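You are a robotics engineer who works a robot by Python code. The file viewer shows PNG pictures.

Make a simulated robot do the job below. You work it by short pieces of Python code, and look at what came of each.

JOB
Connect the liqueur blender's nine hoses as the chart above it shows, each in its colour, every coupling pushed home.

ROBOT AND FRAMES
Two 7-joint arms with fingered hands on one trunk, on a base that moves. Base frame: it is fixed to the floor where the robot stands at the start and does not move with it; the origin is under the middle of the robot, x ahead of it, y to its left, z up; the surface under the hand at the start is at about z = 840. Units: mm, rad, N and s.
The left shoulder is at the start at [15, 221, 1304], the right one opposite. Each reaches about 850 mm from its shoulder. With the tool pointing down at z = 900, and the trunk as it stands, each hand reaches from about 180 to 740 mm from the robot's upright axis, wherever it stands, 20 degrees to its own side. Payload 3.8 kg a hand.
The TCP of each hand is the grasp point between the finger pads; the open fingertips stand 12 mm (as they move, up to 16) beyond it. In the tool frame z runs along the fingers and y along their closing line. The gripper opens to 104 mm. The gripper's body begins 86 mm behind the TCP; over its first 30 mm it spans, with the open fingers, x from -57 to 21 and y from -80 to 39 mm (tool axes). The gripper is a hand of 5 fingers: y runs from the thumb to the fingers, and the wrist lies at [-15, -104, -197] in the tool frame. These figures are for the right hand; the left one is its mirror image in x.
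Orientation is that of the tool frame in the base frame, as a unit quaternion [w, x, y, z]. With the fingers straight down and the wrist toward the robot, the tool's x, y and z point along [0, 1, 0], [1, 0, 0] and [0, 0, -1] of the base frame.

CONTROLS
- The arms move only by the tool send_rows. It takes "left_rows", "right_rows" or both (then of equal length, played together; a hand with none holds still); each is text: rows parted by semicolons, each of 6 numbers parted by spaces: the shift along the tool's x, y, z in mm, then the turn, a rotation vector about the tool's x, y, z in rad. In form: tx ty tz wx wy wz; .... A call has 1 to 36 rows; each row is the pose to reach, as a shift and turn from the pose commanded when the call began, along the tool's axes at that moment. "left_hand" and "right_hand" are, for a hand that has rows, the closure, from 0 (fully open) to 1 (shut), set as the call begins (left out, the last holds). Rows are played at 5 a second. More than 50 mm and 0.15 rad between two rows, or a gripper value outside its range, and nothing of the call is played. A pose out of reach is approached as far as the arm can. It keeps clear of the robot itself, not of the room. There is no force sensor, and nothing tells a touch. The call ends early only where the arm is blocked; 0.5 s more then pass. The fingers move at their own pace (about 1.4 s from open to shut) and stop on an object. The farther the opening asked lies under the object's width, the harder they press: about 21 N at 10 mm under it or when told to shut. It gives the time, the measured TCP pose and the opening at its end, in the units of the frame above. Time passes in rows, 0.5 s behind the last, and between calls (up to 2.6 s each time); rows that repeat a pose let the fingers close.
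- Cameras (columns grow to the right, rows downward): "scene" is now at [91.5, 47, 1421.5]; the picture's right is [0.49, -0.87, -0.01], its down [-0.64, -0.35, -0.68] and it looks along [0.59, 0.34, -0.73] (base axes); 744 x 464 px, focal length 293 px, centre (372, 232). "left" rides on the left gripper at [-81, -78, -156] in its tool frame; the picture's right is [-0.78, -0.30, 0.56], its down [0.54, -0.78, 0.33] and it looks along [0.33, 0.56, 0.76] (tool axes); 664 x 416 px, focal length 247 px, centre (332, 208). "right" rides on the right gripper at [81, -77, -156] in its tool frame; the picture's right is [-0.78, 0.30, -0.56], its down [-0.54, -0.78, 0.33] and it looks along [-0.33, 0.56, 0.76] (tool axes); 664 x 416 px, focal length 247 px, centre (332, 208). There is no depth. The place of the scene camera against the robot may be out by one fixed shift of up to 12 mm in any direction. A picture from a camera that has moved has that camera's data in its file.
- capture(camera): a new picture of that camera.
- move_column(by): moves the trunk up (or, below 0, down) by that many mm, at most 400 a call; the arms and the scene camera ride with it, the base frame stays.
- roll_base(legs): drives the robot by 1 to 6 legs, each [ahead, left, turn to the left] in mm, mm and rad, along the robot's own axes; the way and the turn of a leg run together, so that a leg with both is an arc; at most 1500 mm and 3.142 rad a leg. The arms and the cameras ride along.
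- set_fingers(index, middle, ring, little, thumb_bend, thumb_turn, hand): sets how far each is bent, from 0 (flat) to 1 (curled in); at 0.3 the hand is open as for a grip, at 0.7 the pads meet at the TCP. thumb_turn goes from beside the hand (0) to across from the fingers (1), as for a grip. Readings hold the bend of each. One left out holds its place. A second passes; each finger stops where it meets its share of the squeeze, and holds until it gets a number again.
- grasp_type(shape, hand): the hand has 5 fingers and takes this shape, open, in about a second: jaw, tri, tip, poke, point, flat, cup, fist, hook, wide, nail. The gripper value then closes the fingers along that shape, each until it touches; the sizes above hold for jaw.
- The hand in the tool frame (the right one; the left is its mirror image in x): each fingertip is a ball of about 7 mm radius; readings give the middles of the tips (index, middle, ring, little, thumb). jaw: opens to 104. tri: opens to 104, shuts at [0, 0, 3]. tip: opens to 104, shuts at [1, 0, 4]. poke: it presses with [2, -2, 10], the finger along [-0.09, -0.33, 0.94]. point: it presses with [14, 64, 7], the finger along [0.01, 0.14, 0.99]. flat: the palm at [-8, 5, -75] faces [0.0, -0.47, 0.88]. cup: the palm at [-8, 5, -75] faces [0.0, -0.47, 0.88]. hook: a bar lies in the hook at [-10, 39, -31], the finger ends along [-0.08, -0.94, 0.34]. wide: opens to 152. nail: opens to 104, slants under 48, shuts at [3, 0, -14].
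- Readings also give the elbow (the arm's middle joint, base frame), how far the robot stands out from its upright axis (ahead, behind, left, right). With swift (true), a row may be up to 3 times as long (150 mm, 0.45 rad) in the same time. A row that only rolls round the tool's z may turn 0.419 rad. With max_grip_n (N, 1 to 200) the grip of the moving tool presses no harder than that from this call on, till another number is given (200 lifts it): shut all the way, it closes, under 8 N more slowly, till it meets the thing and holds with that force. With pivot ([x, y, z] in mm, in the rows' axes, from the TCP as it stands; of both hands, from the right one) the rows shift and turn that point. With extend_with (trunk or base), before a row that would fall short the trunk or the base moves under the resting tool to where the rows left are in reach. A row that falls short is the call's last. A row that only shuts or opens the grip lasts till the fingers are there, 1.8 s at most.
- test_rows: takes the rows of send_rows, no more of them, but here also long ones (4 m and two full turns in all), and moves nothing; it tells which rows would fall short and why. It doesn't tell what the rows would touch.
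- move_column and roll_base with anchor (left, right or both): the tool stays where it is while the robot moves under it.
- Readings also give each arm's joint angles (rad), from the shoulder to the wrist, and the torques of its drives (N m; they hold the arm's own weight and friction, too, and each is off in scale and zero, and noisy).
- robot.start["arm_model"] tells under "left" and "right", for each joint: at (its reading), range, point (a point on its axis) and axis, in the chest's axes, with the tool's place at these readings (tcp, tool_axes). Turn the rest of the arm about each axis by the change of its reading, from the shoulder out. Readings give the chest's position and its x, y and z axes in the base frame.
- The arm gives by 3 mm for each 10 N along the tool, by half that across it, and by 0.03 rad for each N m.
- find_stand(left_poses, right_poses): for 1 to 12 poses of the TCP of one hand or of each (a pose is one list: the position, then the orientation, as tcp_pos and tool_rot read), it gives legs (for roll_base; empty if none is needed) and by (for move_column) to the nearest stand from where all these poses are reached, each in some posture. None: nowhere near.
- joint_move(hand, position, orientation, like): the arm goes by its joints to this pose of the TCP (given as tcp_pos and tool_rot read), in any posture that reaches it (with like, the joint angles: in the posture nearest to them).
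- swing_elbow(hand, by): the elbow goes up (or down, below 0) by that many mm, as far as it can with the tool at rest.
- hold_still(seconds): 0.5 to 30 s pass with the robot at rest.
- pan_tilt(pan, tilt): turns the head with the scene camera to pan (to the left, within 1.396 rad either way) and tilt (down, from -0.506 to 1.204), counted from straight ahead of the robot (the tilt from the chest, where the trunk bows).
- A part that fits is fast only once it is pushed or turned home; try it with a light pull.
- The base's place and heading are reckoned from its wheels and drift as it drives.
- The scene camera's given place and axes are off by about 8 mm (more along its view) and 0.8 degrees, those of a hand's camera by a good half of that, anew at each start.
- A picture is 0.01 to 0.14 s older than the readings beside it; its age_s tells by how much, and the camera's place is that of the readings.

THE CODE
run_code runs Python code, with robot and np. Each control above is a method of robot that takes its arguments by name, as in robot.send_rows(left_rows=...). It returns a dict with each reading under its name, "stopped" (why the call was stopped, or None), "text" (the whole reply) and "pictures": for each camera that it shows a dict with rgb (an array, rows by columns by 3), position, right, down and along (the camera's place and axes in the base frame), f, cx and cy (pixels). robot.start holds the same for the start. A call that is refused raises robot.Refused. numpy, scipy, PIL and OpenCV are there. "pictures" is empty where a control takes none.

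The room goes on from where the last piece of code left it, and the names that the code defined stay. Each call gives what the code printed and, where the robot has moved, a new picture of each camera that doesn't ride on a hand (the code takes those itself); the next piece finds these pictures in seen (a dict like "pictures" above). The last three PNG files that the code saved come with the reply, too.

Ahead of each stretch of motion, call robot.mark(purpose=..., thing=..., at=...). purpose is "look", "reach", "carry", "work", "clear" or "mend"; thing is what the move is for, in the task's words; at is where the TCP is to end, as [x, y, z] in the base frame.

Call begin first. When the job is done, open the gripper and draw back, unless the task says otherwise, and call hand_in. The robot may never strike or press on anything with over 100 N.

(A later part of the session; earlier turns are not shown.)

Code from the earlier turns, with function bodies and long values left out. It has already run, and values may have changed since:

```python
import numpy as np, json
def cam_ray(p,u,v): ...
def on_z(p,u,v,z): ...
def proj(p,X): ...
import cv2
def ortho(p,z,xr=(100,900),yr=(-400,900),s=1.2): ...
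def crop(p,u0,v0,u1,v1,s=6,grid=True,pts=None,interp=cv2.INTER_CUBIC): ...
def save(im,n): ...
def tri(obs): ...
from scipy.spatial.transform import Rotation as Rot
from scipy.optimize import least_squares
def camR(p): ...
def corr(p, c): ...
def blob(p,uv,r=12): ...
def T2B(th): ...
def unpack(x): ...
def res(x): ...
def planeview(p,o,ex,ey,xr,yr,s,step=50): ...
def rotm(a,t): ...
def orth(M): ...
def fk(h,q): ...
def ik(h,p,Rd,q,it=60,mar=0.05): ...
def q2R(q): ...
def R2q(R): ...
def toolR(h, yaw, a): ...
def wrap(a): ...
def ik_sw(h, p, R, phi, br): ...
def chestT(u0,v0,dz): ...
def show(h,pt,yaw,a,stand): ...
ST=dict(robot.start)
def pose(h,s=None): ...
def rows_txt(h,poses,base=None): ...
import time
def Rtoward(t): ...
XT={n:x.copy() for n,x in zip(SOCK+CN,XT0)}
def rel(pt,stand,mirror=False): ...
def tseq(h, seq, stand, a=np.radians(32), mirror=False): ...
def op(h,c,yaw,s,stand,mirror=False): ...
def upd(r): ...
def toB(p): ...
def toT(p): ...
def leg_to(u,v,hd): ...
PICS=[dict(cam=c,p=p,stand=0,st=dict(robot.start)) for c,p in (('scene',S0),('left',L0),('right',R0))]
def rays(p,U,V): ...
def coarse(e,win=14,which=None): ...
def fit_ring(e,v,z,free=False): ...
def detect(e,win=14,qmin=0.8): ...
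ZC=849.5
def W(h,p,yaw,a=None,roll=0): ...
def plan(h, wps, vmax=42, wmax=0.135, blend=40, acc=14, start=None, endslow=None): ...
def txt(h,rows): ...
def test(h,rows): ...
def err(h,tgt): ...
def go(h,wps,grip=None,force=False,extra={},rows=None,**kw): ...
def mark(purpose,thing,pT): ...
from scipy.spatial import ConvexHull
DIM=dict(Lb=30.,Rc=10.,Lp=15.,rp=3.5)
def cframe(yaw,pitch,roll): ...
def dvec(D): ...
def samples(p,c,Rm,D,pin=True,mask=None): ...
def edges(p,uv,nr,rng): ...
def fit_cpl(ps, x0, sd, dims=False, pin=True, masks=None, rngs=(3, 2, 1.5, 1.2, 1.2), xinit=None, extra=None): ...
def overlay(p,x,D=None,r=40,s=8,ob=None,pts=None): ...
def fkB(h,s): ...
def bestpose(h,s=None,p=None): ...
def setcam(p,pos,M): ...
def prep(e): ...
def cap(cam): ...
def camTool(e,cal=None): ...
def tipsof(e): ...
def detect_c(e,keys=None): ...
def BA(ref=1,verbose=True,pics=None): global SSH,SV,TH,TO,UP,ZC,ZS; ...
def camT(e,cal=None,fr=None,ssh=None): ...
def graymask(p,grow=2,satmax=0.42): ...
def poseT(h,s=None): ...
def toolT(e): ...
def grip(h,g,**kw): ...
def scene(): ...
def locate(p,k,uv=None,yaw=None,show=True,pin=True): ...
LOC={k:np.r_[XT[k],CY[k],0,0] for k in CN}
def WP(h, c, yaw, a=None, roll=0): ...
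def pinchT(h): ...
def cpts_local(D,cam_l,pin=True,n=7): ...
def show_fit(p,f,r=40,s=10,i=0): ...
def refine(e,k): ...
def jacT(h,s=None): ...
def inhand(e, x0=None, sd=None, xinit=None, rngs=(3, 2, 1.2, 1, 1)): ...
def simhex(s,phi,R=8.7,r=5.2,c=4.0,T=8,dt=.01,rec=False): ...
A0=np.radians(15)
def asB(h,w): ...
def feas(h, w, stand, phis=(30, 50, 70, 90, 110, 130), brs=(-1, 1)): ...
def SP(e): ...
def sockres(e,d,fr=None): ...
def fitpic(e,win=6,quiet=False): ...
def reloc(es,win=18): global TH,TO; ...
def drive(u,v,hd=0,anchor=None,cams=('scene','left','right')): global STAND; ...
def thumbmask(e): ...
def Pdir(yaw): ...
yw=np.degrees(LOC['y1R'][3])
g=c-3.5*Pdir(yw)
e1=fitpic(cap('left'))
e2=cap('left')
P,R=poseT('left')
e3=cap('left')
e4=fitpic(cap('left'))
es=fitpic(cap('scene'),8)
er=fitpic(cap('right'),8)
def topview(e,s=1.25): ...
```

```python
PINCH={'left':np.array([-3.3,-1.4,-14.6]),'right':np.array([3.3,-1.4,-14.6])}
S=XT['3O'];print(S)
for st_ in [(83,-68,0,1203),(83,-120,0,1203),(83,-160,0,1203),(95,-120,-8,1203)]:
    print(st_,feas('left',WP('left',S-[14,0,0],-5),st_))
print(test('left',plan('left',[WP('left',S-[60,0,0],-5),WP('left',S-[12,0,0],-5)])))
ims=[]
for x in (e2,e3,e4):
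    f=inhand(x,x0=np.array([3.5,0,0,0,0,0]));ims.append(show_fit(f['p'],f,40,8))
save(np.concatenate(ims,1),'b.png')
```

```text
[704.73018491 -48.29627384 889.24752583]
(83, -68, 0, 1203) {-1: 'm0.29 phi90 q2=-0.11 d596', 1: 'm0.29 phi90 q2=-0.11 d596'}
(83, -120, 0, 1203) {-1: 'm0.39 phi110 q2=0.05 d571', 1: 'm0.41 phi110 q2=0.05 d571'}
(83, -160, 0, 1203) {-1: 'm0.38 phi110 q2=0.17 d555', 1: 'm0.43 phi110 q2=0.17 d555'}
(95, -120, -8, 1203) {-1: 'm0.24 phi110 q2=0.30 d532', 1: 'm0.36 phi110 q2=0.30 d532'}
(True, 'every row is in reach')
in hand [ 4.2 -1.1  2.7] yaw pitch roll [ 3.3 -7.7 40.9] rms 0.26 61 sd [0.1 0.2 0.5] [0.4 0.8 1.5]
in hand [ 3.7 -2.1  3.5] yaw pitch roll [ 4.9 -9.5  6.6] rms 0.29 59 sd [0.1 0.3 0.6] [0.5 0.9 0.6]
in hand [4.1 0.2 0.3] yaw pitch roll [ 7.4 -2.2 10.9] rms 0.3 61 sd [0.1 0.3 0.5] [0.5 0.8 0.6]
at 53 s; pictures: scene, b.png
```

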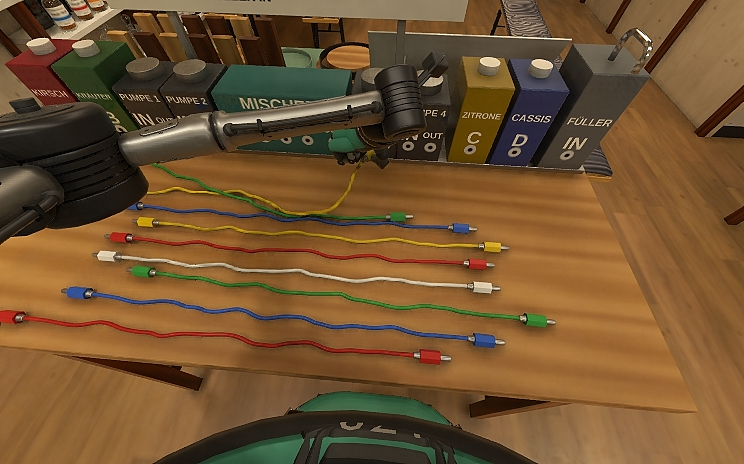

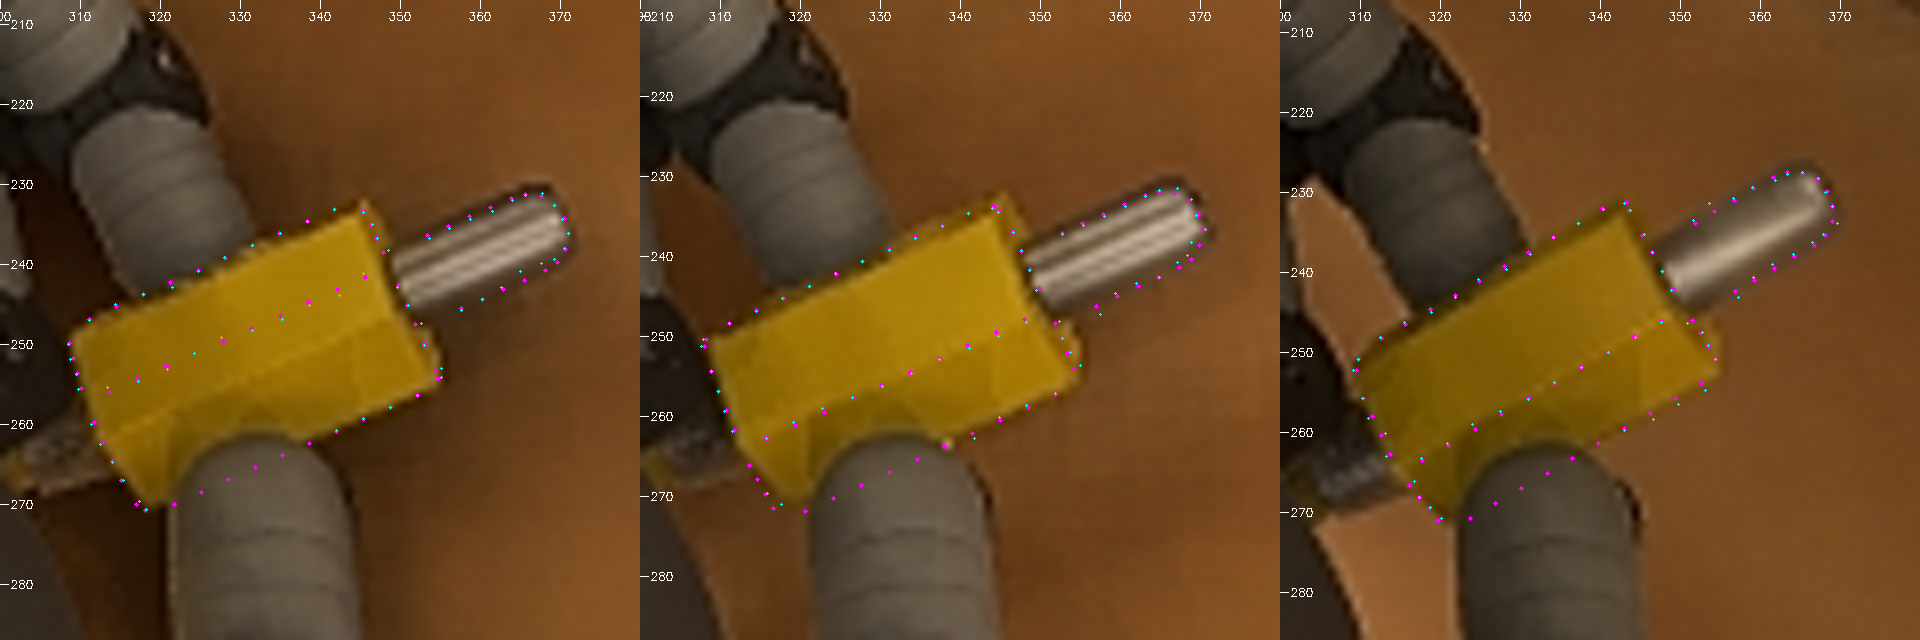

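```python
from scipy.special import ndtr
SIG={'scene':0.5,'left':0.55,'right':1.0}
def render(p,x,D,Q,sg):
    # soft cover of each visible part at pixels Q
    c=x[:3];Rm=cframe(*x[3:6]);an=np.arange(6)*np.pi/3;L=D['Lb']/2;cl=Rm.T@(p['position']-c)
    V=np.array([[[s*L,D['Rc']*np.cos(a),D['Rc']*np.sin(a)] for a in an] for s in(1,-1)]);U=proj(p,c+V@Rm.T)
    def poly(P_):
        n=len(P_);E=np.roll(P_,-1,0)-P_;ar=np.sum(P_[:,0]*np.roll(P_[:,1],-1)-P_[:,1]*np.roll(P_[:,0],-1));N=np.sign(ar)*np.stack([-E[:,1],E[:,0]],1)/(np.linalg.norm(E,axis=1,keepdims=True)+1e-9)
        return (Q@N.T-np.sum(N*P_,1))
    def cov(P_):
        F=ndtr(poly(P_)/sg);h=len(P_)//2;return np.clip(F[:,:h]+F[:,h:]-1,0,1).prod(1) if h==2 else np.clip(F[:,:h]+F[:,h:]-1,0,1).min(1)
    faces=np.zeros((len(Q),8))
    for i in range(6):
        if cl[1]*np.cos(an[i]+np.pi/6)+cl[2]*np.sin(an[i]+np.pi/6)>D['Rc']*.866:faces[:,i]=cov(np.array([U[0,i],U[0,(i+1)%6],U[1,(i+1)%6],U[1,i]]))
    if cl[0]>L:faces[:,6]=cov(U[0])
    if cl[0]<-L:faces[:,7]=cov(U[1])
    pts=U.reshape(-1,2);hs=poly(pts[ConvexHull(pts).vertices]).min(1);body=ndtr(hs/sg);faces=faces/(faces.sum(1,keepdims=True)+1e-4)*body[:,None]
    def rod(s0,s1,r):
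        X=c+np.outer([s0,s1],Rm[:,0]);a,b=proj(p,X);t=b-a;ln=np.linalg.norm(t);t/=ln;n=np.array([-t[1],t[0]]);vd=X[1]-p['position'];vd/=np.linalg.norm(vd)
        w=np.cross(Rm[:,0],vd);w/=np.linalg.norm(w);f=np.cross(vd,w);f*=np.sign(f@Rm[:,0]*(s1-s0))
        Mx=np.stack([proj(p,X[1]+f*r)-b,proj(p,X[1]+w*r)-b],1);q=(Q-b)@np.linalg.inv(Mx).T;l0=-(np.linalg.inv(Mx)@(a-b))[0];rp=np.sqrt(abs(np.linalg.det(Mx)))
        return q[:,0],q[:,1],l0,rp,abs(vd@Rm[:,0])
    al,ac,l0,rp,fs=rod(L,L+D['Lp']-D['rp'],D['rp']);rho=np.hypot(np.maximum(al,0),ac);ps=np.minimum((1-rho),al+l0+fs*np.sqrt(np.clip(1-ac**2,0,1)))*rp;pin=ndtr(ps/sg)
    if cl[0]>L:faces=faces*(1-pin)[:,None]
    else:pin=pin*(1-body)
    a2,c2,l2,r2,f2=rod(-L,-L-30,5.3);fer=np.minimum(1-np.abs(c2),a2+l2+(f2*np.sqrt(np.clip(1-c2**2,0,1)) if cl[0]<-L else 0.5))*r2
    if cl[0]>-L:fer=np.minimum(fer,0.8-hs)
    ax=proj(p,c+Rm[:,0]*L)-proj(p,c-Rm[:,0]*L);s=(Q-proj(p,c))@ax/(ax@ax)*2
    return dict(faces=faces,pin=pin,ac=ac,al=al,rho=rho,s=s,sd=np.maximum(hs,ps),hs=hs,ps=ps,fer=fer,U=U,rp=rp)
def rfit(views,x0,sd,xinit=None,dims=False,iters=4,extra=None,D=None):
    # views: (camera, mask, name)
    x=np.array(x0 if xinit is None else xinit,float);D=dict(D or DIM);keys=['Lb','Rc','Lp','rp'];d0=dvec(D);y=np.r_[x,d0] if dims else x
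    for it in range(iters):
        Dk=dict(zip(keys,y[6:])) if dims else D;VV=[];blur=[1.3,.6,0,0,0,0][it] if iters>2 else 0
        for p,mask,nm in views:
            H,W_=p['rgb'].shape[:2];Rm=cframe(*y[3:6]);b=proj(p,y[:3]+np.array([[i,j,k] for i in(-15,32) for j in(-10,10) for k in(-10,10)])@Rm.T)
            u0,v0=np.maximum(np.floor(b.min(0)).astype(int)-8,0);u1,v1=np.minimum(np.ceil(b.max(0)).astype(int)+8,[W_,H])
            if u1-u0<8 or v1-v0<8:continue
            im=p['rgb'][v0:v1,u0:u1].astype(np.float32);sg=np.hypot(SIG[nm],blur)
            if blur:im=cv2.GaussianBlur(im,(0,0),blur)
            Uu,Vv=np.meshgrid(np.arange(u0,u1)+.5,np.arange(v0,v1)+.5);Q=np.stack([Uu.ravel(),Vv.ravel()],1);r=render(p,y,Dk,Q,sg);I=im.reshape(-1,3)
            mk=np.zeros(len(Q),bool) if mask is None else mask[v0:v1,u0:u1].ravel()
            wo=((r['sd']<-(1.0+1.3*sg))&(r['fer']<0)&~mk).reshape(Uu.shape).astype(np.float32)
            num=cv2.GaussianBlur(im*wo[...,None],(0,0),1.3)+1e-3*cv2.GaussianBlur(im*wo[...,None],(0,0),4);den=cv2.GaussianBlur(wo,(0,0),1.3)+1e-3*cv2.GaussianBlur(wo,(0,0),4)
            bg=(num/(den[...,None]+1e-9)).reshape(-1,3);use=(r['sd']>-(1.5+1.5*sg))&(r['fer']<-.5)&~mk
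            if use.sum()<20:continue
            ins=use&(r['hs']>1.2);c0=np.median(I[ins],0) if ins.sum()>3 else np.array([150.,150,150]);c0=c0/np.linalg.norm(c0)
            pm=use&(r['ps']>.8)&(r['hs']<-1);g0=np.mean(I[pm],0) if pm.sum()>3 else np.array([1,.9,.8]);g0=g0/np.linalg.norm(g0)
            VV.append(dict(p=p,Q=Q[use],I=I[use],bg=bg[use],c0=c0,g0=g0,sg=sg,w=np.ones(use.sum()),nb=7 if r['rp']>3 else 3))
        def one(v,y):
            r=render(v['p'],y,dict(zip(keys,y[6:])) if dims else D,v['Q'],v['sg']);F=r['faces'];n=len(F);kn=np.linspace(-1,1,v['nb']);hat=np.clip(1-np.abs(np.clip(r['ac'],-1,1)[:,None]-kn)/(kn[1]-kn[0]),0,1)
            cp=np.clip(r['al'],0,1)[:,None];B=np.c_[hat,cp*r['rho'][:,None].clip(0,1)**2,cp,cp*r['ac'][:,None].clip(-1,1)]*r['pin'][:,None]
            wood=np.array([.83,.51,.22]);bgc=(1-F.sum(1)-r['pin'])[:,None]*v['bg'];ao=np.exp(np.minimum(r['sd'],0)/2)[:,None]*bgc
            cols=[(np.c_[F,F[:,:6]*r['s'][:,None]],v['c0'],[.003]*8+[.05]*6),(F,wood,[1.]*8),(F,np.array([0,0,1.]),[1.]*8),(B,v['g0'],[.02]*B.shape[1]),(B[:,:v['nb']],wood,[1.]*v['nb'])]
            A=np.concatenate([(M[:,None,:]*cc[None,:,None]).reshape(3*n,-1) for M,cc,_ in cols]+[ao.reshape(-1,1)/100],1);lam=np.r_[np.concatenate([l for _,_,l in cols]),1.]
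            w=np.repeat(v['w'],3);b=(v['I']-bgc).ravel();Aw=A*w[:,None];k=np.linalg.solve(Aw.T@Aw+np.diag(lam**2),Aw.T@(b*w));e_=(A@k-b).reshape(n,3)
            v['e']=e_;v['r']=r;return np.r_[(e_*v['w'][:,None]).ravel(),lam*k]/(28*v['sg']/.55)
        for v in VV:
            one(v,y);m=np.linalg.norm(v['e'],axis=1);v['w']=1/np.sqrt(1+(m/(35 if it<2 else 22))**2)
        def rs(y): return np.concatenate([one(v,y) for v in VV]+[(y[:6]-x0)/sd]+([(y[6:]-d0)/1.5] if dims else [])+([extra(y)] if extra else []))
        st=np.r_[[.08]*3,.004,.008,.008,[.05]*(4 if dims else 0)]
        def jac(y):
            r0=rs(y);return np.stack([(rs(y+np.eye(len(y))[i]*st[i])-r0)/st[i] for i in range(len(y))],1)
        s=least_squares(rs,y,jac=jac,x_scale=st,max_nfev=7,ftol=1e-4);y=s.x
    rs(y);rms=[float(np.sqrt(np.mean(np.minimum(np.sum(v['e']**2,1),40**2)))) for v in VV]
    return dict(x=y[:6],D=dict(zip(keys,y[6:])) if dims else D,rms=rms,cov=np.linalg.pinv(s.jac.T@s.jac),cost=s.cost)
def wire(p,x,D=None,r=40,s=9,pts=None,ctr=None):
    D=D or DIM;c=x[:3];Rm=cframe(*x[3:6]);q=proj(p,c+Rm[:,0]*7) if ctr is None else ctr;u0,v0=int(max(0,q[0]-r)),int(max(0,q[1]-r));im=crop(p,u0,v0,u0+2*r,v0+2*r,s,pts=pts)
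    Cf,uv,nr,kind=samples(p,c,Rm,D)
    for a in uv:cv2.circle(im,(int((a[0]-u0)*s),int((a[1]-v0)*s)),2,(255,0,255),-1)
    o=np.zeros((2*r*s,2*r*s,3),np.uint8);o[:im.shape[0],:im.shape[1]]=im[:2*r*s,:2*r*s];return o
def handmask(e):
    m=thumbmask(e).astype(np.uint8);sg=1 if e['cam']=='left' else -1
    if e['st'][e['cam']+'_shape']=='nail':
        k=proj(camTool(e),np.array(e['st'][e['cam']+'_fingertips'][1])+[0,3,14]);cv2.circle(m,(int(k[0]+sg*2),int(k[1])),14,1,-1)
    return m>0
def rep(f,tag=''):
    x=f['x'];sd=np.sqrt(np.diag(f['cov']));print(tag,x[:3].round(1),'ypr',np.degrees(x[3:]).round(1),'sd',sd[:3].round(1),np.degrees(sd[3:6]).round(1),'rms',np.round(f['rms'],1),{k:round(float(v),2) for k,v in f['D'].items()} if len(sd)>6 else '')
t0=time.time();ims=[]
LP=[x for x in PICS if x['cam']=='left']
for x,c0_,y0 in[(e1,LOC['y1R'][:3],LOC['y1R'][3]),(PICS[11],np.array([614.7,-280.7,ZC]),-np.pi/2)]:
    p=camT(x);f=rfit([(p,handmask(x),'left')],np.r_[c0_,y0,0,0],np.array([3,3,.01,.1,.002,.002]),dims=True);rep(f);ims.append(wire(p,f['x'],f['D'],40,8))
print(time.time()-t0);save(np.concatenate(ims,1),'a.png')
```

```text
[ 621.5 -262.1  849. ] ypr [-90.   0.   0.] sd [0.  0.1 0. ] [0.2 0.1 0.1] rms [14.6] {'Lb': 28.1, 'Rc': 9.29, 'Lp': 15.26, 'rp': 3.51}
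 [ 615.  -280.4  849.1] ypr [-90.4  -0.    0. ] sd [0.  0.1 0. ] [0.2 0.1 0.1] rms [14.9] {'Lb': 28.09, 'Rc': 9.09, 'Lp': 16.14, 'rp': 3.62}
4.033207893371582
at 53 s; pictures: a.png
```

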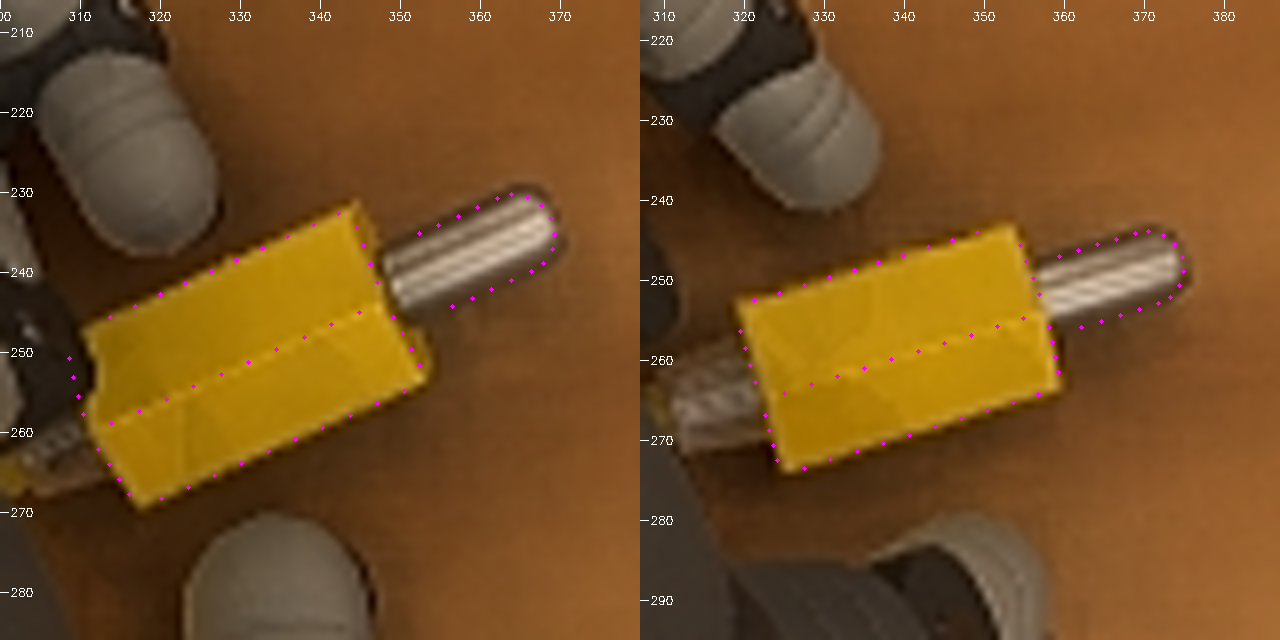

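```python
DIM.update(Lb=28.,Rc=9.24,Lp=16.,rp=3.55)
for x,c0_,y0 in[(e1,LOC['y1R'][:3],LOC['y1R'][3]),(PICS[11],np.array([614.7,-280.7,ZC]),-np.pi/2),(e2,LOC['y1R'][:3],LOC['y1R'][3])]:
    p=camT(x);f=rfit([(p,handmask(x),'left')],np.r_[c0_+[0,0,1.5],y0,0.08,0.1],np.array([5,5,5,.2,.3,.5]));rep(f,'table')
def handcam(e):
    h=e['cam'];Rn=toolR(h,0,A0);q=camTool(e);p=setcam(q,Rn@(q['position']-PINCH[h]),Rn@camR(q));p['rgb']=e['p']['rgb'];return p
def inhand(e,xinit=None,ax=3.5,show=True):
    p=handcam(e);m=handmask(e);x0=np.array([ax,0,0,0,0,0.]);sd=np.array([5,1.2,1.5,.2,.15,1])
    if xinit is None:
        xinit=fit_cpl([p],x0,np.array([4,1.5,.3,.2,.01,.01]),masks=[m],rngs=(5,3,2))['x']
    x0[5]=xinit[5];f=rfit([(p,m,e['cam'])],x0,sd,xinit=xinit);f['p']=p;x=f['x'];f['tip']=x[:3]+cframe(*x[3:])[:,0]*30
    rep(f,'hand tip %s'%f['tip'].round(1));return f
ims=[]
for x in (e2,e3,e4):
    f=inhand(x);ims.append(wire(f['p'],f['x'],None,40,8))
save(np.concatenate(ims,1),'b.png')
```

```text
table [ 622.  -261.8  848. ] ypr [-89.9  -0.1   1.9] sd [0.2 0.1 0.4] [0.4 0.7 0.8] rms [14.5] 
table [ 615.6 -280.8  847.7] ypr [-91.2   1.8  -0.1] sd [0.2 0.1 0.5] [0.4 0.9 0.9] rms [14.9] 
table [ 620.5 -262.5  849.9] ypr [-91.1   0.4   5.9] sd [0.2 0.1 0.3] [0.4 0.7 0.8] rms [15.6] 
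hand tip [34.3 -0.4  0.8] [4.3 0.2 0.7] ypr [-1.1  0.3  5.3] sd [0.1 0.2 0.4] [0.4 0.7 0.8] rms [15.6] 
hand tip [34.1 -1.3  2.8] [ 4.2 -0.4  1.3] ypr [-1.8  2.8  7.9] sd [0.1 0.2 0.4] [0.4 0.8 0.8] rms [14.6] 
hand tip [34.   2.9  2.4] [4.2 0.7 0.1] ypr [4.1 4.3 8.3] sd [0.2 0.3 0.6] [0.5 1.  0.9] rms [13.]
at 53 s; pictures: b.png
```

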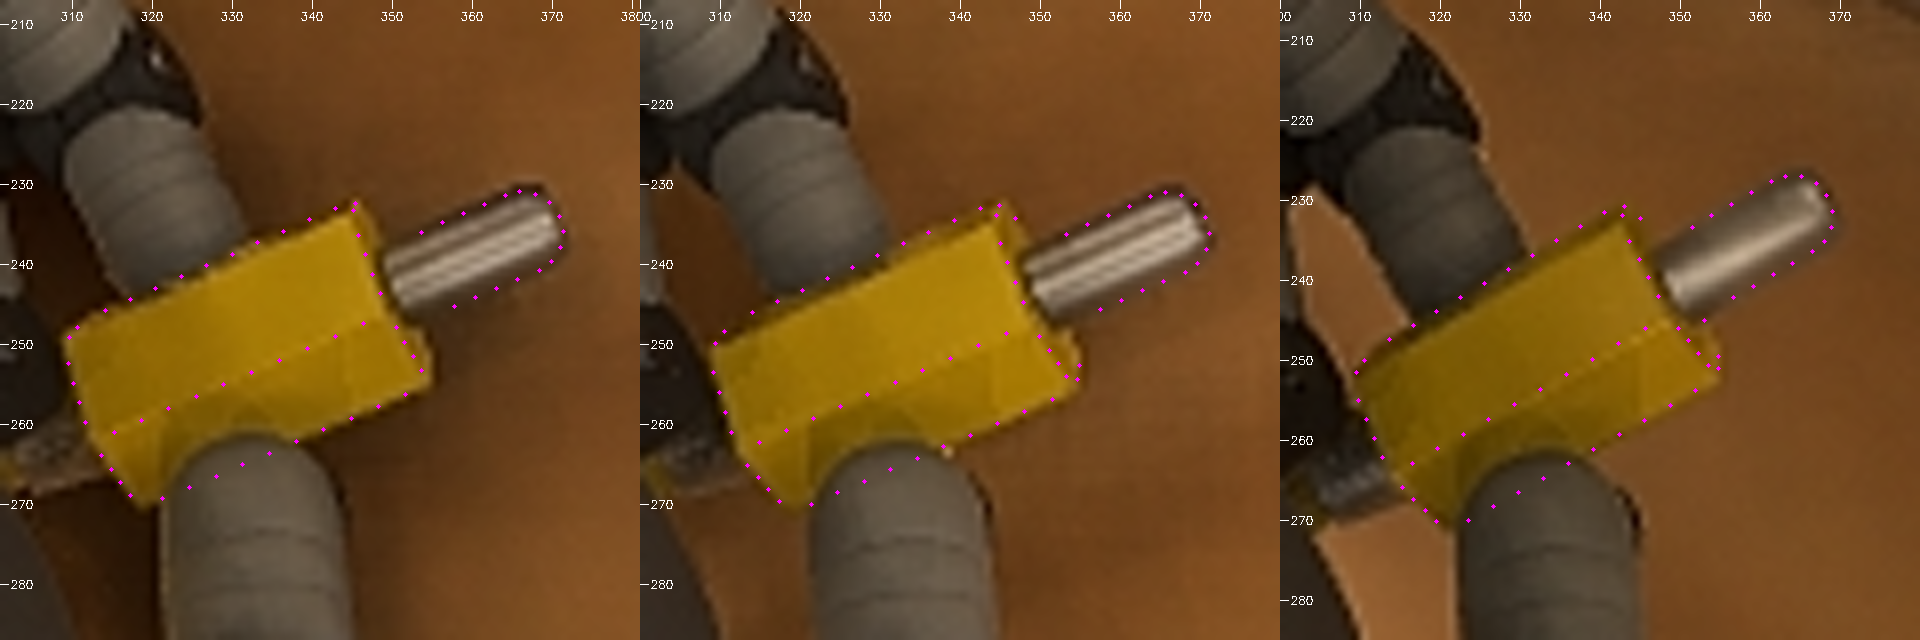

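```python
def aim(h,f,S,d,roll=0,off=(0,0),kp=1.,ky=1.):
    # tool pose that puts the pin tip d mm before socket S, pin along +u; roll>0: thumb up
    x=f['x'];dN=cframe(x[3]*ky,x[4]*kp,0)[:,0];ax=np.cross(dN,[1,0,0]);G=Rot.from_rotvec(ax/np.linalg.norm(ax)*np.arccos(dN[0])).as_matrix()
    G=rotm([1,0,0],np.radians(-roll if h=='left' else roll))@G;R=G@toolR(h,0,A0)
    return np.array(S)+[-d,off[0],off[1]]-G@f['tip']-R@PINCH[h],R
def pinstate(e,f,S):
    h=e['cam'];P,R=toolT(e);G=R@toolR(h,0,A0).T;tip=P+R@PINCH[h]+G@f['tip'];d=G@cframe(*f['x'][3:])[:,0]
    print('  tip-socket',(tip-S).round(1),'pin yaw,pitch',np.degrees([np.arctan2(d[1],d[0]),np.arcsin(d[2])]).round(1));return tip-S
def xT(e,f):
    h=e['cam'];P,R=toolT(e);G=R@toolR(h,0,A0).T;M=G@cframe(*f['x'][3:]);a=Rot.from_matrix(M).as_euler('ZYX');return np.r_[P+R@PINCH[h]+G@f['x'][:3],a[0],-a[1],a[2]]
def look(h,S,f0=None,ax=3.5,others=('scene',)):
    e=fitpic(cap(h));f=inhand(e,None if f0 is None else f0['x'],ax);f['d']=pinstate(e,f,S);f['e']=e;x=xT(e,f);p=camT(e)
    ims=[wire(p,x,None,50,8,pts=proj(p,S))]
    for o in others:
        eo=fitpic(cap(o),8,True);po=camT(eo);ims.append(wire(po,x,None,25 if o=='scene' else 50,16 if o=='scene' else 8,pts=proj(po,S)))
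    save(np.concatenate(ims,1),'a.png');return f
mark('carry','yellow hose to PUMPE 3 OUT',S-[18,0,0])
go('left',[aim('left',f,S,35,off=(5,12)),aim('left',f,S,12)],vmax=22,acc=7,blend=20)
f=look('left',S,f,others=('scene','right'))
```

```text
left 8 rows; err [-0.9 -0.4  0.5] [-0.15  0.13  0.12] width 10.3 q [ 1.31 -0.07 -1.42  0.92  0.65 -1.89  2.47] elbow [ 390.  108. 1105.]
  no sockets
hand tip [32.6 -2.7  9.2] [ 4.2 -0.2 -0.1] ypr [-5.1 18.2 16.4] sd [0.2 0.4 0.7] [0.5 0.7 1.2] rms [17.7] 
  tip-socket [-14.5  -5.8   6.7] pin yaw,pitch [-8.9 13.8]
at 55 s; pictures: scene
```

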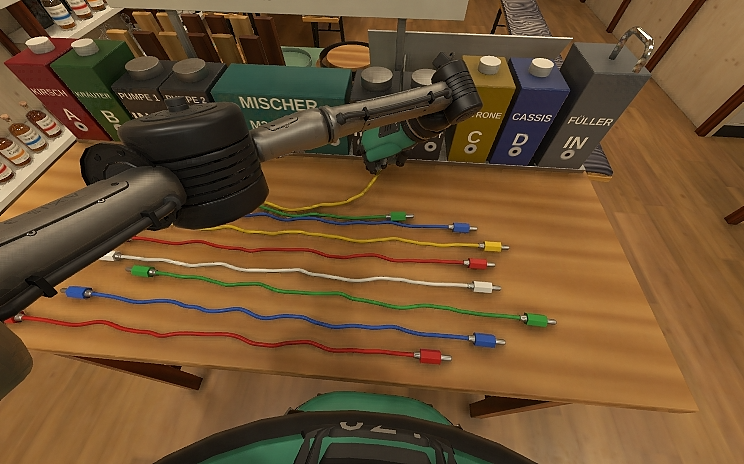

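```python
e5=f['e'];print(camT(e5)['position'],ST['left_fingertips'],ST['left_bend'])
save(crop(e5['p'],0,0,664,416,2.5),'d.png');save(wire(f['p'],f['x'],None,50,10),'e.png');save(crop(PICS[-1]['p'],150,150,500,416,4),'f.png')
```

```text
[ 704.17656109 -126.12929147 1045.55350776] [[-3.3, 11.8, -12.2], [7.8, -3.6, -54.8], [25.4, -5.4, -61.4], [35.0, -6.8, -67.1], [-1.7, -15.1, -15.2]] [0.74, 0.98, 0.99, 1.0, 0.5, 1.0]
at 55 s; pictures: d.png, e.png, f.png
```

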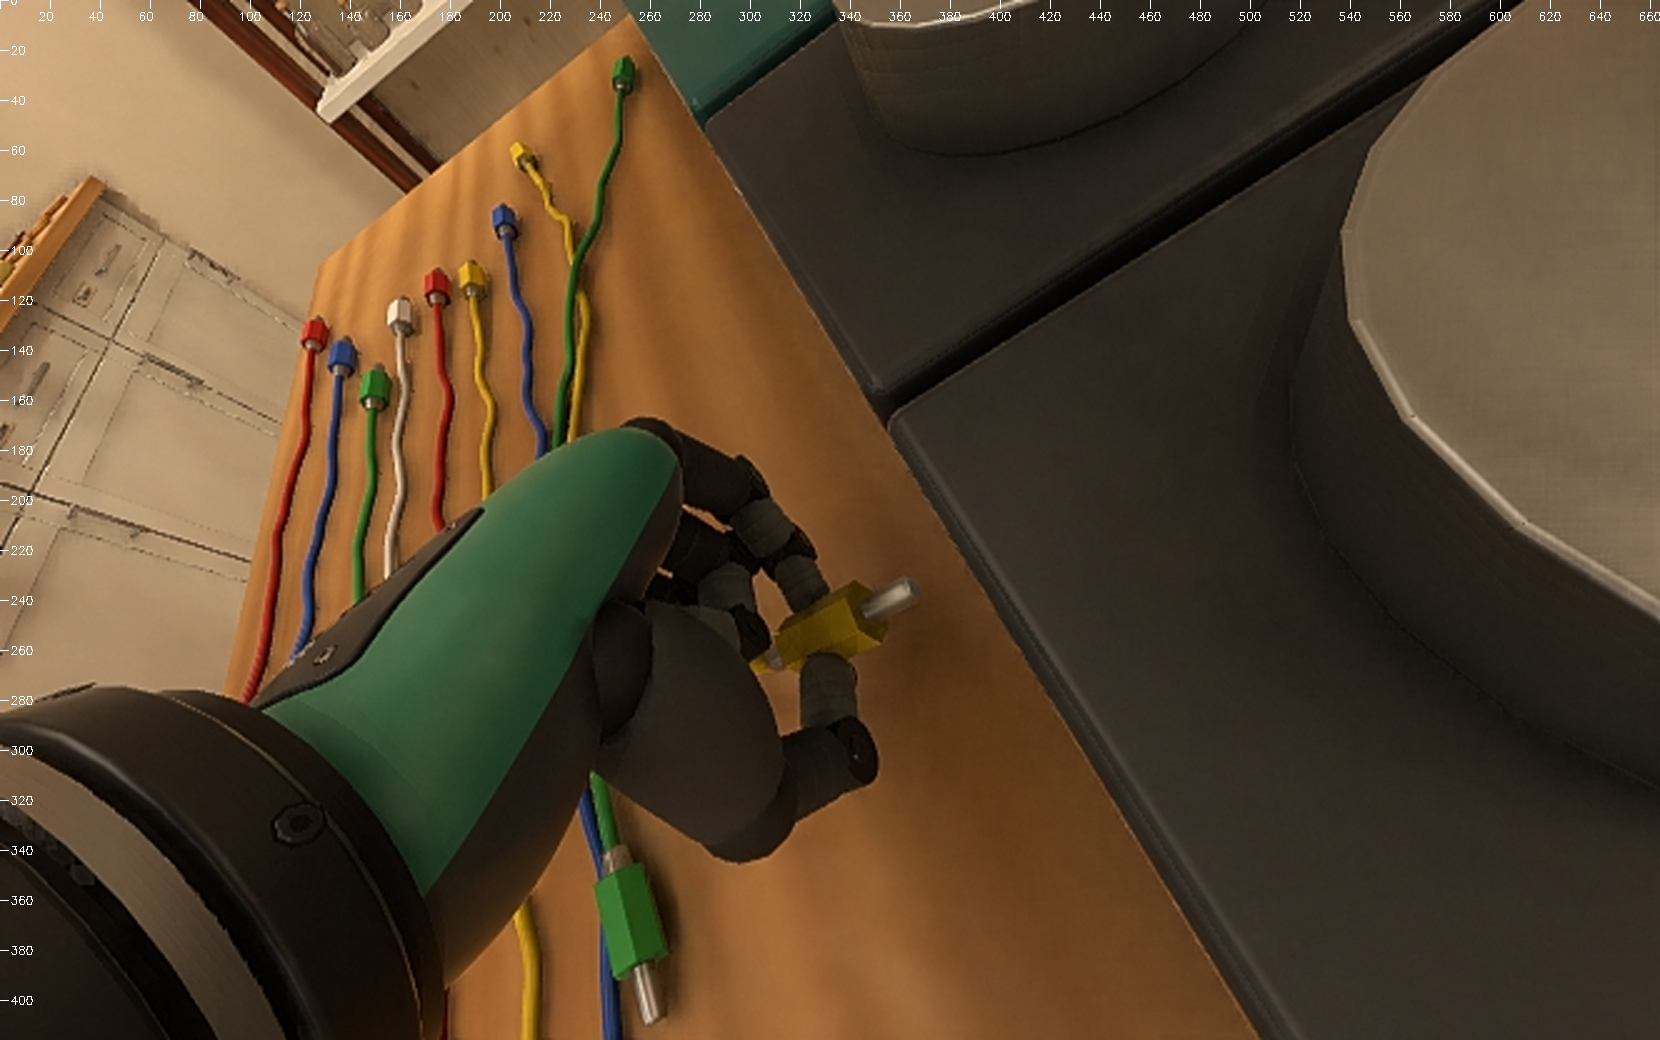

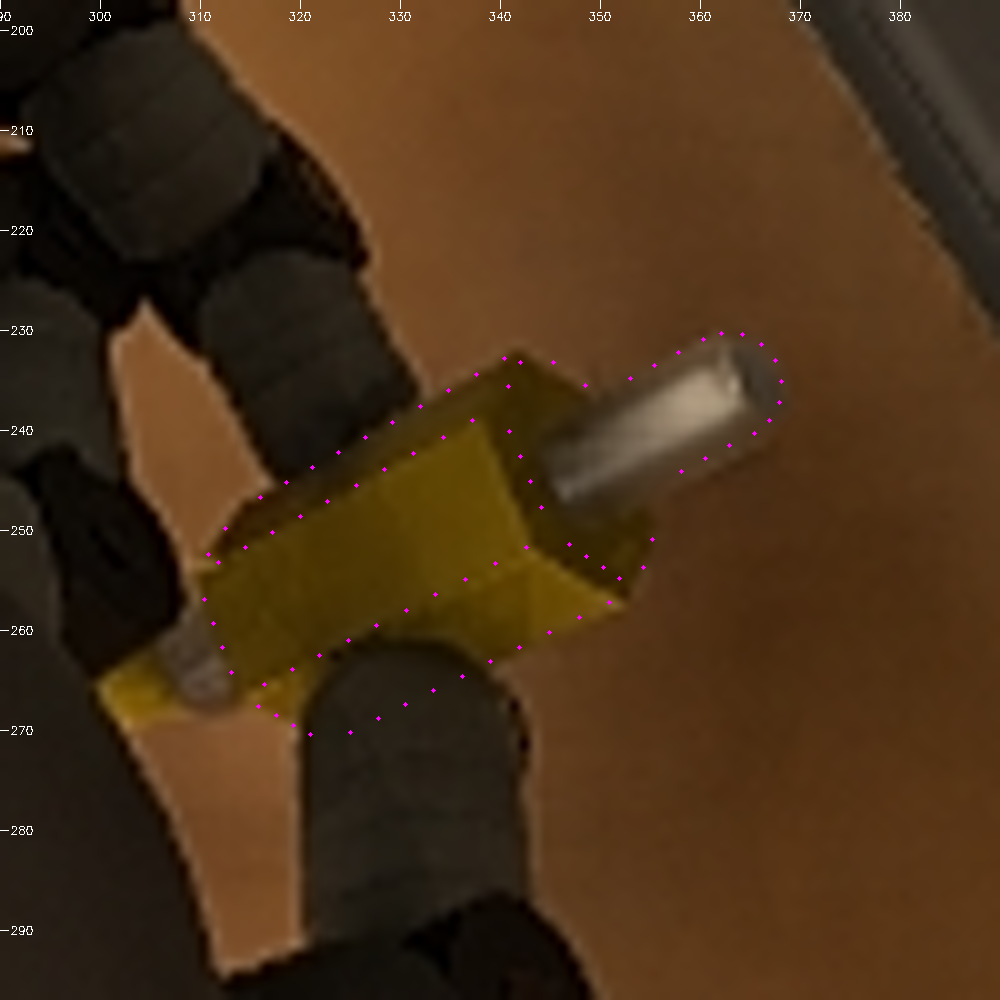

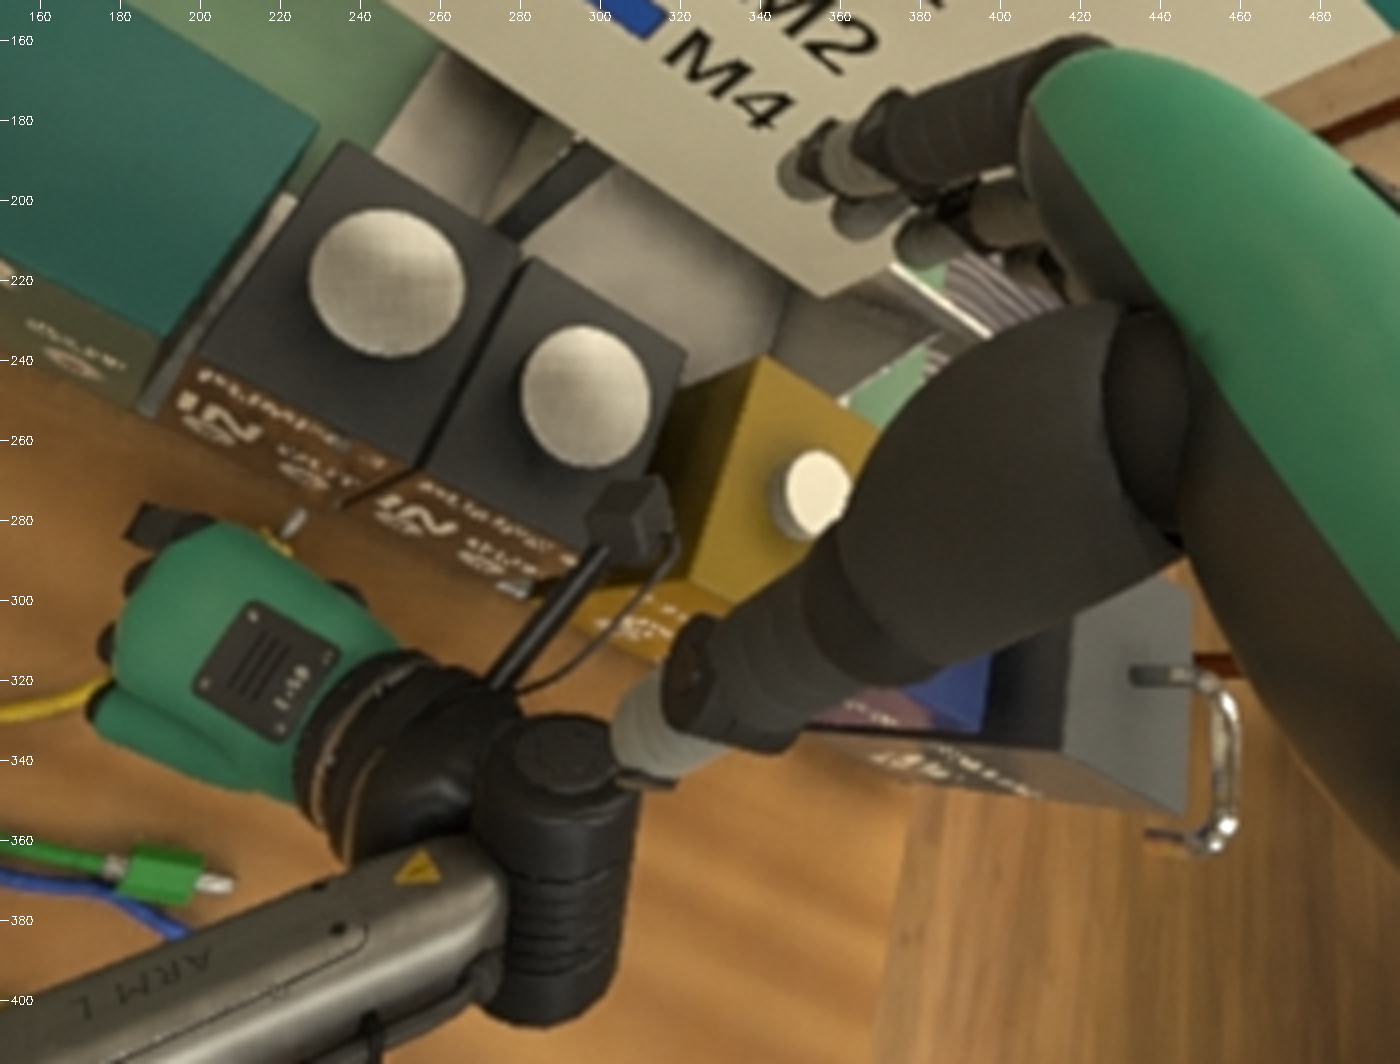

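```python
def inhand(e,xinit=None,ax=3.5,pitches=(0,14,28),rolls=(5,25),quiet=False):
    p=handcam(e);m=handmask(e);sd=np.array([5,1.2,2.,.25,.5,2]);C=[]
    inits=[] if xinit is None else [np.array(xinit)]
    for pt in pitches:
        x1=np.array([ax*np.cos(np.radians(pt)),0,ax*np.sin(np.radians(pt)),0,np.radians(pt),0])
        for rl in rolls:
            x1[5]=np.radians(rl)*(1 if e['cam']=='left' else -1)
            inits.append(fit_cpl([p],x1.copy(),np.array([4,1.5,.3,.2,.01,.01]),masks=[m],rngs=(5,3,2))['x'])
    for xi in inits:
        x0=np.array([ax,0,0,0,0,xi[5]]);C.append(rfit([(p,m,e['cam'])],x0,sd,xinit=xi,iters=3))
    C.sort(key=lambda f:f['rms'][0]);x0[5]=C[0]['x'][5];f=rfit([(p,m,e['cam'])],x0,sd,xinit=C[0]['x'],iters=2)
    if not quiet:print('   starts:',[(round(c_['rms'][0],1),int(round(np.degrees(c_['x'][4]))),int(round(np.degrees(c_['x'][5])))) for c_ in C])
    f['p']=p;x=f['x'];f['tip']=x[:3]+cframe(*x[3:])[:,0]*30;rep(f,'hand tip %s'%f['tip'].round(1));return f
t0=time.time();f=inhand(e5);print(time.time()-t0);pinstate(e5,f,S);er=PICS[-1];x=xT(e5,f)
save(np.concatenate([wire(f['p'],f['x'],None,40,10),wire(camT(er),x,None,25,16,pts=proj(camT(er),S))],1),'g.png')
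```

```text
starts: [(16.4, 23, 18), (16.5, 21, 17), (16.5, 21, 17), (16.5, 21, 17), (16.7, 21, 17), (18.0, 22, 2)]
hand tip [30.8 -2.4  7.9] [ 3.2  1.5 -3.2] ypr [-8.  21.7 18. ] sd [0.2 0.3 0.7] [0.4 0.5 1.1] rms [16.4] 
6.890000104904175
  tip-socket [-16.3  -5.4   5.4] pin yaw,pitch [-11.7  17.4]
at 55 s; pictures: g.png
```

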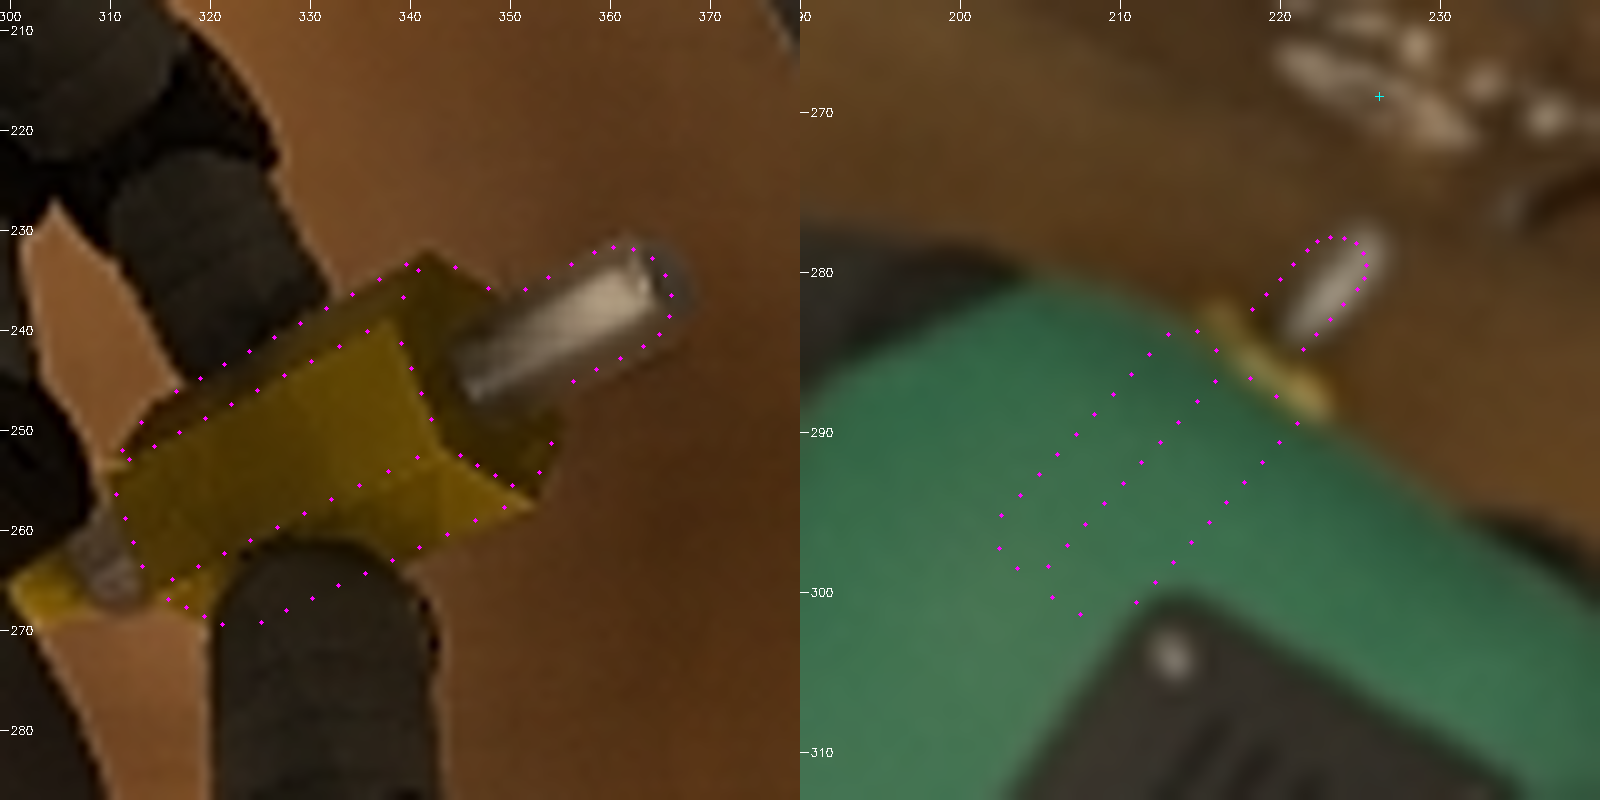

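```python
def rfit(views,x0,sd,xinit=None,dims=False,iters=4,extra=None,D=None,sched=None):
    x=np.array(x0 if xinit is None else xinit,float);D=dict(D or DIM);keys=['Lb','Rc','Lp','rp'];d0=dvec(D);y=np.r_[x,d0] if dims else x
    sched=sched or ([(1.2,2.2),(.5,1.6),(0,1.),(0,.6),(0,.6)][:iters] if iters>2 else [(0,1.),(0,.6)])
    for it,(blur,mg) in enumerate(sched):
        Dk=dict(zip(keys,y[6:])) if dims else D;VV=[]
        for p,mask,nm in views:
            H,W_=p['rgb'].shape[:2];Rm=cframe(*y[3:6]);b=proj(p,y[:3]+np.array([[i,j,k] for i in(-15,32) for j in(-10,10) for k in(-10,10)])@Rm.T)
            u0,v0=np.maximum(np.floor(b.min(0)).astype(int)-9,0);u1,v1=np.minimum(np.ceil(b.max(0)).astype(int)+9,[W_,H])
            if u1-u0<8 or v1-v0<8:continue
            im=p['rgb'][v0:v1,u0:u1].astype(np.float32);im*=np.clip(150/np.percentile(im.max(2),75),.8,2.2);sg=np.hypot(SIG[nm],blur)
            near=min(1,p['f']/np.linalg.norm(y[:3]-p['position']));mgk=mg*near
            if blur:im=cv2.GaussianBlur(im,(0,0),blur)
            Uu,Vv=np.meshgrid(np.arange(u0,u1)+.5,np.arange(v0,v1)+.5);Q=np.stack([Uu.ravel(),Vv.ravel()],1);r=render(p,y,Dk,Q,sg);I=im.reshape(-1,3)
            mk=np.zeros(len(Q),bool) if mask is None else mask[v0:v1,u0:u1].ravel()
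            wo=((r['sd']<-(1.0+1.3*sg+mgk))&(r['fer']<0)&~mk).reshape(Uu.shape).astype(np.float32)
            G=lambda a,s:cv2.GaussianBlur(a,(0,0),s);num=G(im*wo[...,None],1.5)+1e-3*G(im*wo[...,None],4);den=G(wo,1.5)+1e-3*G(wo,4)
            bg=(num/(den[...,None]+1e-9)).reshape(-1,3);use=(r['sd']>-(1.3+1.3*sg+mgk))&(r['fer']<-.5)&~mk
            if use.sum()<20:continue
            ins=use&(r['hs']>1.2);c0=np.median(I[ins],0) if ins.sum()>3 else np.array([150.,150,150]);c0=c0/np.linalg.norm(c0)
            pm=use&(r['ps']>.8)&(r['hs']<-1);g0=np.mean(I[pm],0) if pm.sum()>3 else np.array([1,.9,.8]);g0=g0/np.linalg.norm(g0)
            VV.append(dict(p=p,Q=Q[use],I=I[use],bg=bg[use],c0=c0,g0=g0,sg=sg,w=np.ones(use.sum()),nb=7 if r['rp']>3 else 3))
        def one(v,y):
            r=render(v['p'],y,dict(zip(keys,y[6:])) if dims else D,v['Q'],v['sg']);F=r['faces'];n=len(F);kn=np.linspace(-1,1,v['nb']);hat=np.clip(1-np.abs(np.clip(r['ac'],-1,1)[:,None]-kn)/(kn[1]-kn[0]),0,1)
            cp=np.clip(r['al']*1.5,0,1)[:,None];rr=r['rho'][:,None].clip(0,1)
            B=np.c_[hat*(1-cp),cp*rr**2,cp*(1-rr**2),cp*r['ac'][:,None].clip(-1,1),(r['al'][:,None].clip(-4,0)+2)/2*(1-r['ac'][:,None].clip(-1,1)**2)]*r['pin'][:,None]
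            wood=np.array([.83,.51,.22]);bgc=(1-F.sum(1)-r['pin'])[:,None]*v['bg']
            cols=[(np.c_[F,F[:,:6]*r['s'][:,None]],v['c0'],[.003]*8+[.05]*6),(F,wood,[1.5]*8),(F,np.array([0,0,1.]),[1.]*8),(B,v['g0'],[.02]*B.shape[1]),(B[:,:v['nb']],wood,[2.]*v['nb'])]
            A=np.concatenate([(M[:,None,:]*cc[None,:,None]).reshape(3*n,-1) for M,cc,_ in cols]+[bgc.reshape(-1,1)/100],1);lam=np.r_[np.concatenate([l for _,_,l in cols]),2.]
            b=v['I']-bgc;A=A.reshape(n,3,-1);A=(A-.6*np.einsum('c,nk->nck',v['g0'],np.einsum('c,nck->nk',v['g0'],A))).reshape(3*n,-1)*1.5;b=((b-.6*np.outer(b@v['g0'],v['g0']))*1.5).ravel()
            w=np.repeat(v['w'],3);Aw=A*w[:,None];k=np.linalg.solve(Aw.T@Aw+np.diag(lam**2),Aw.T@(b*w));e_=(A@k-b).reshape(n,3)
            v['e']=e_;v['r']=r;return np.r_[(e_*v['w'][:,None]).ravel(),lam*k]/(22*v['sg']/.55)
        for v in VV:
            one(v,y);m=np.linalg.norm(v['e'],axis=1);v['w']=1/np.sqrt(1+(m/(45 if mg>1.2 else 30))**2)
        def rs(y): return np.concatenate([one(v,y) for v in VV]+[(y[:6]-x0)/sd]+([(y[6:]-d0)/1.5] if dims else [])+([extra(y)] if extra else []))
        st=np.r_[[.08]*3,.004,.008,.008,[.05]*(4 if dims else 0)]
        def jac(y):
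            r0=rs(y);return np.stack([(rs(y+np.eye(len(y))[i]*st[i])-r0)/st[i] for i in range(len(y))],1)
        s=least_squares(rs,y,jac=jac,x_scale=st,max_nfev=7,ftol=1e-4);y=s.x
    rs(y);rms=[float(np.sqrt(np.mean(np.minimum(np.sum(v['e']**2,1),40**2)))) for v in VV]
    return dict(x=y[:6],D=dict(zip(keys,y[6:])) if dims else D,rms=rms,cov=np.linalg.pinv(s.jac.T@s.jac),cost=s.cost)
def bright(p,k=1.8):
    q=dict(p);q['rgb']=(255*(p['rgb']/255.)**(1/k)).astype(np.uint8);return q
for x,c0_,y0 in[(e1,LOC['y1R'][:3],LOC['y1R'][3]),(PICS[11],np.array([614.7,-280.7,ZC]),-np.pi/2)]:
    p=camT(x);ff=rfit([(p,handmask(x),'left')],np.r_[c0_+[0,0,1.5],y0,0.08,0.1],np.array([5,5,5,.2,.3,.5]));rep(ff,'table')
ims=[]
for x in (e3,e4,e5):
    f=inhand(x);ims.append(wire(bright(f['p']),f['x'],None,40,8))
pinstate(e5,f,S)
save(np.concatenate(ims,1),'g.png');save(wire(camT(er),xT(e5,f),None,25,16,pts=proj(camT(er),S)),'h.png')
```

```text
table [ 622.2 -261.9  847.9] ypr [-90.5   0.6   3.8] sd [0.2 0.1 0.3] [0.2 0.5 0.6] rms [13.] 
table [ 616.  -281.   847.2] ypr [-92.    3.1   3. ] sd [0.2 0.1 0.4] [0.3 0.6 0.7] rms [13.] 
   starts: [(13.6, 4, 8), (13.6, 4, 8), (13.6, 4, 8), (13.6, 4, 8), (14.6, 3, 8), (20.5, 3, 16)]
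hand tip [34.1 -1.   2.3] [4.2 0.  0.3] ypr [-2.1  3.7  7.9] sd [0.1 0.2 0.3] [0.3 0.5 0.5] rms [13.8] 
   starts: [(12.9, 6, 9), (13.0, 6, 9), (13.0, 6, 9), (13.0, 6, 9), (13.0, 6, 9), (13.0, 6, 9)]
hand tip [34.3  2.2  3.8] [4.5 0.4 0.6] ypr [3.4 6.1 9. ] sd [0.1 0.2 0.4] [0.3 0.6 0.5] rms [13.] 
   starts: [(16.1, 22, 17), (16.2, 23, 17), (16.2, 22, 17), (16.2, 22, 17), (16.2, 22, 17), (22.1, 19, 23)]
hand tip [31.5 -3.9 11.5] [ 3.9 -0.5  0.2] ypr [-7.1 22.1 16.8] sd [0.1 0.2 0.5] [0.3 0.4 0.7] rms [16.4] 
  tip-socket [-15.5  -6.9   9.1] pin yaw,pitch [-10.8  17.8]
at 55 s; pictures: g.png, h.png
```

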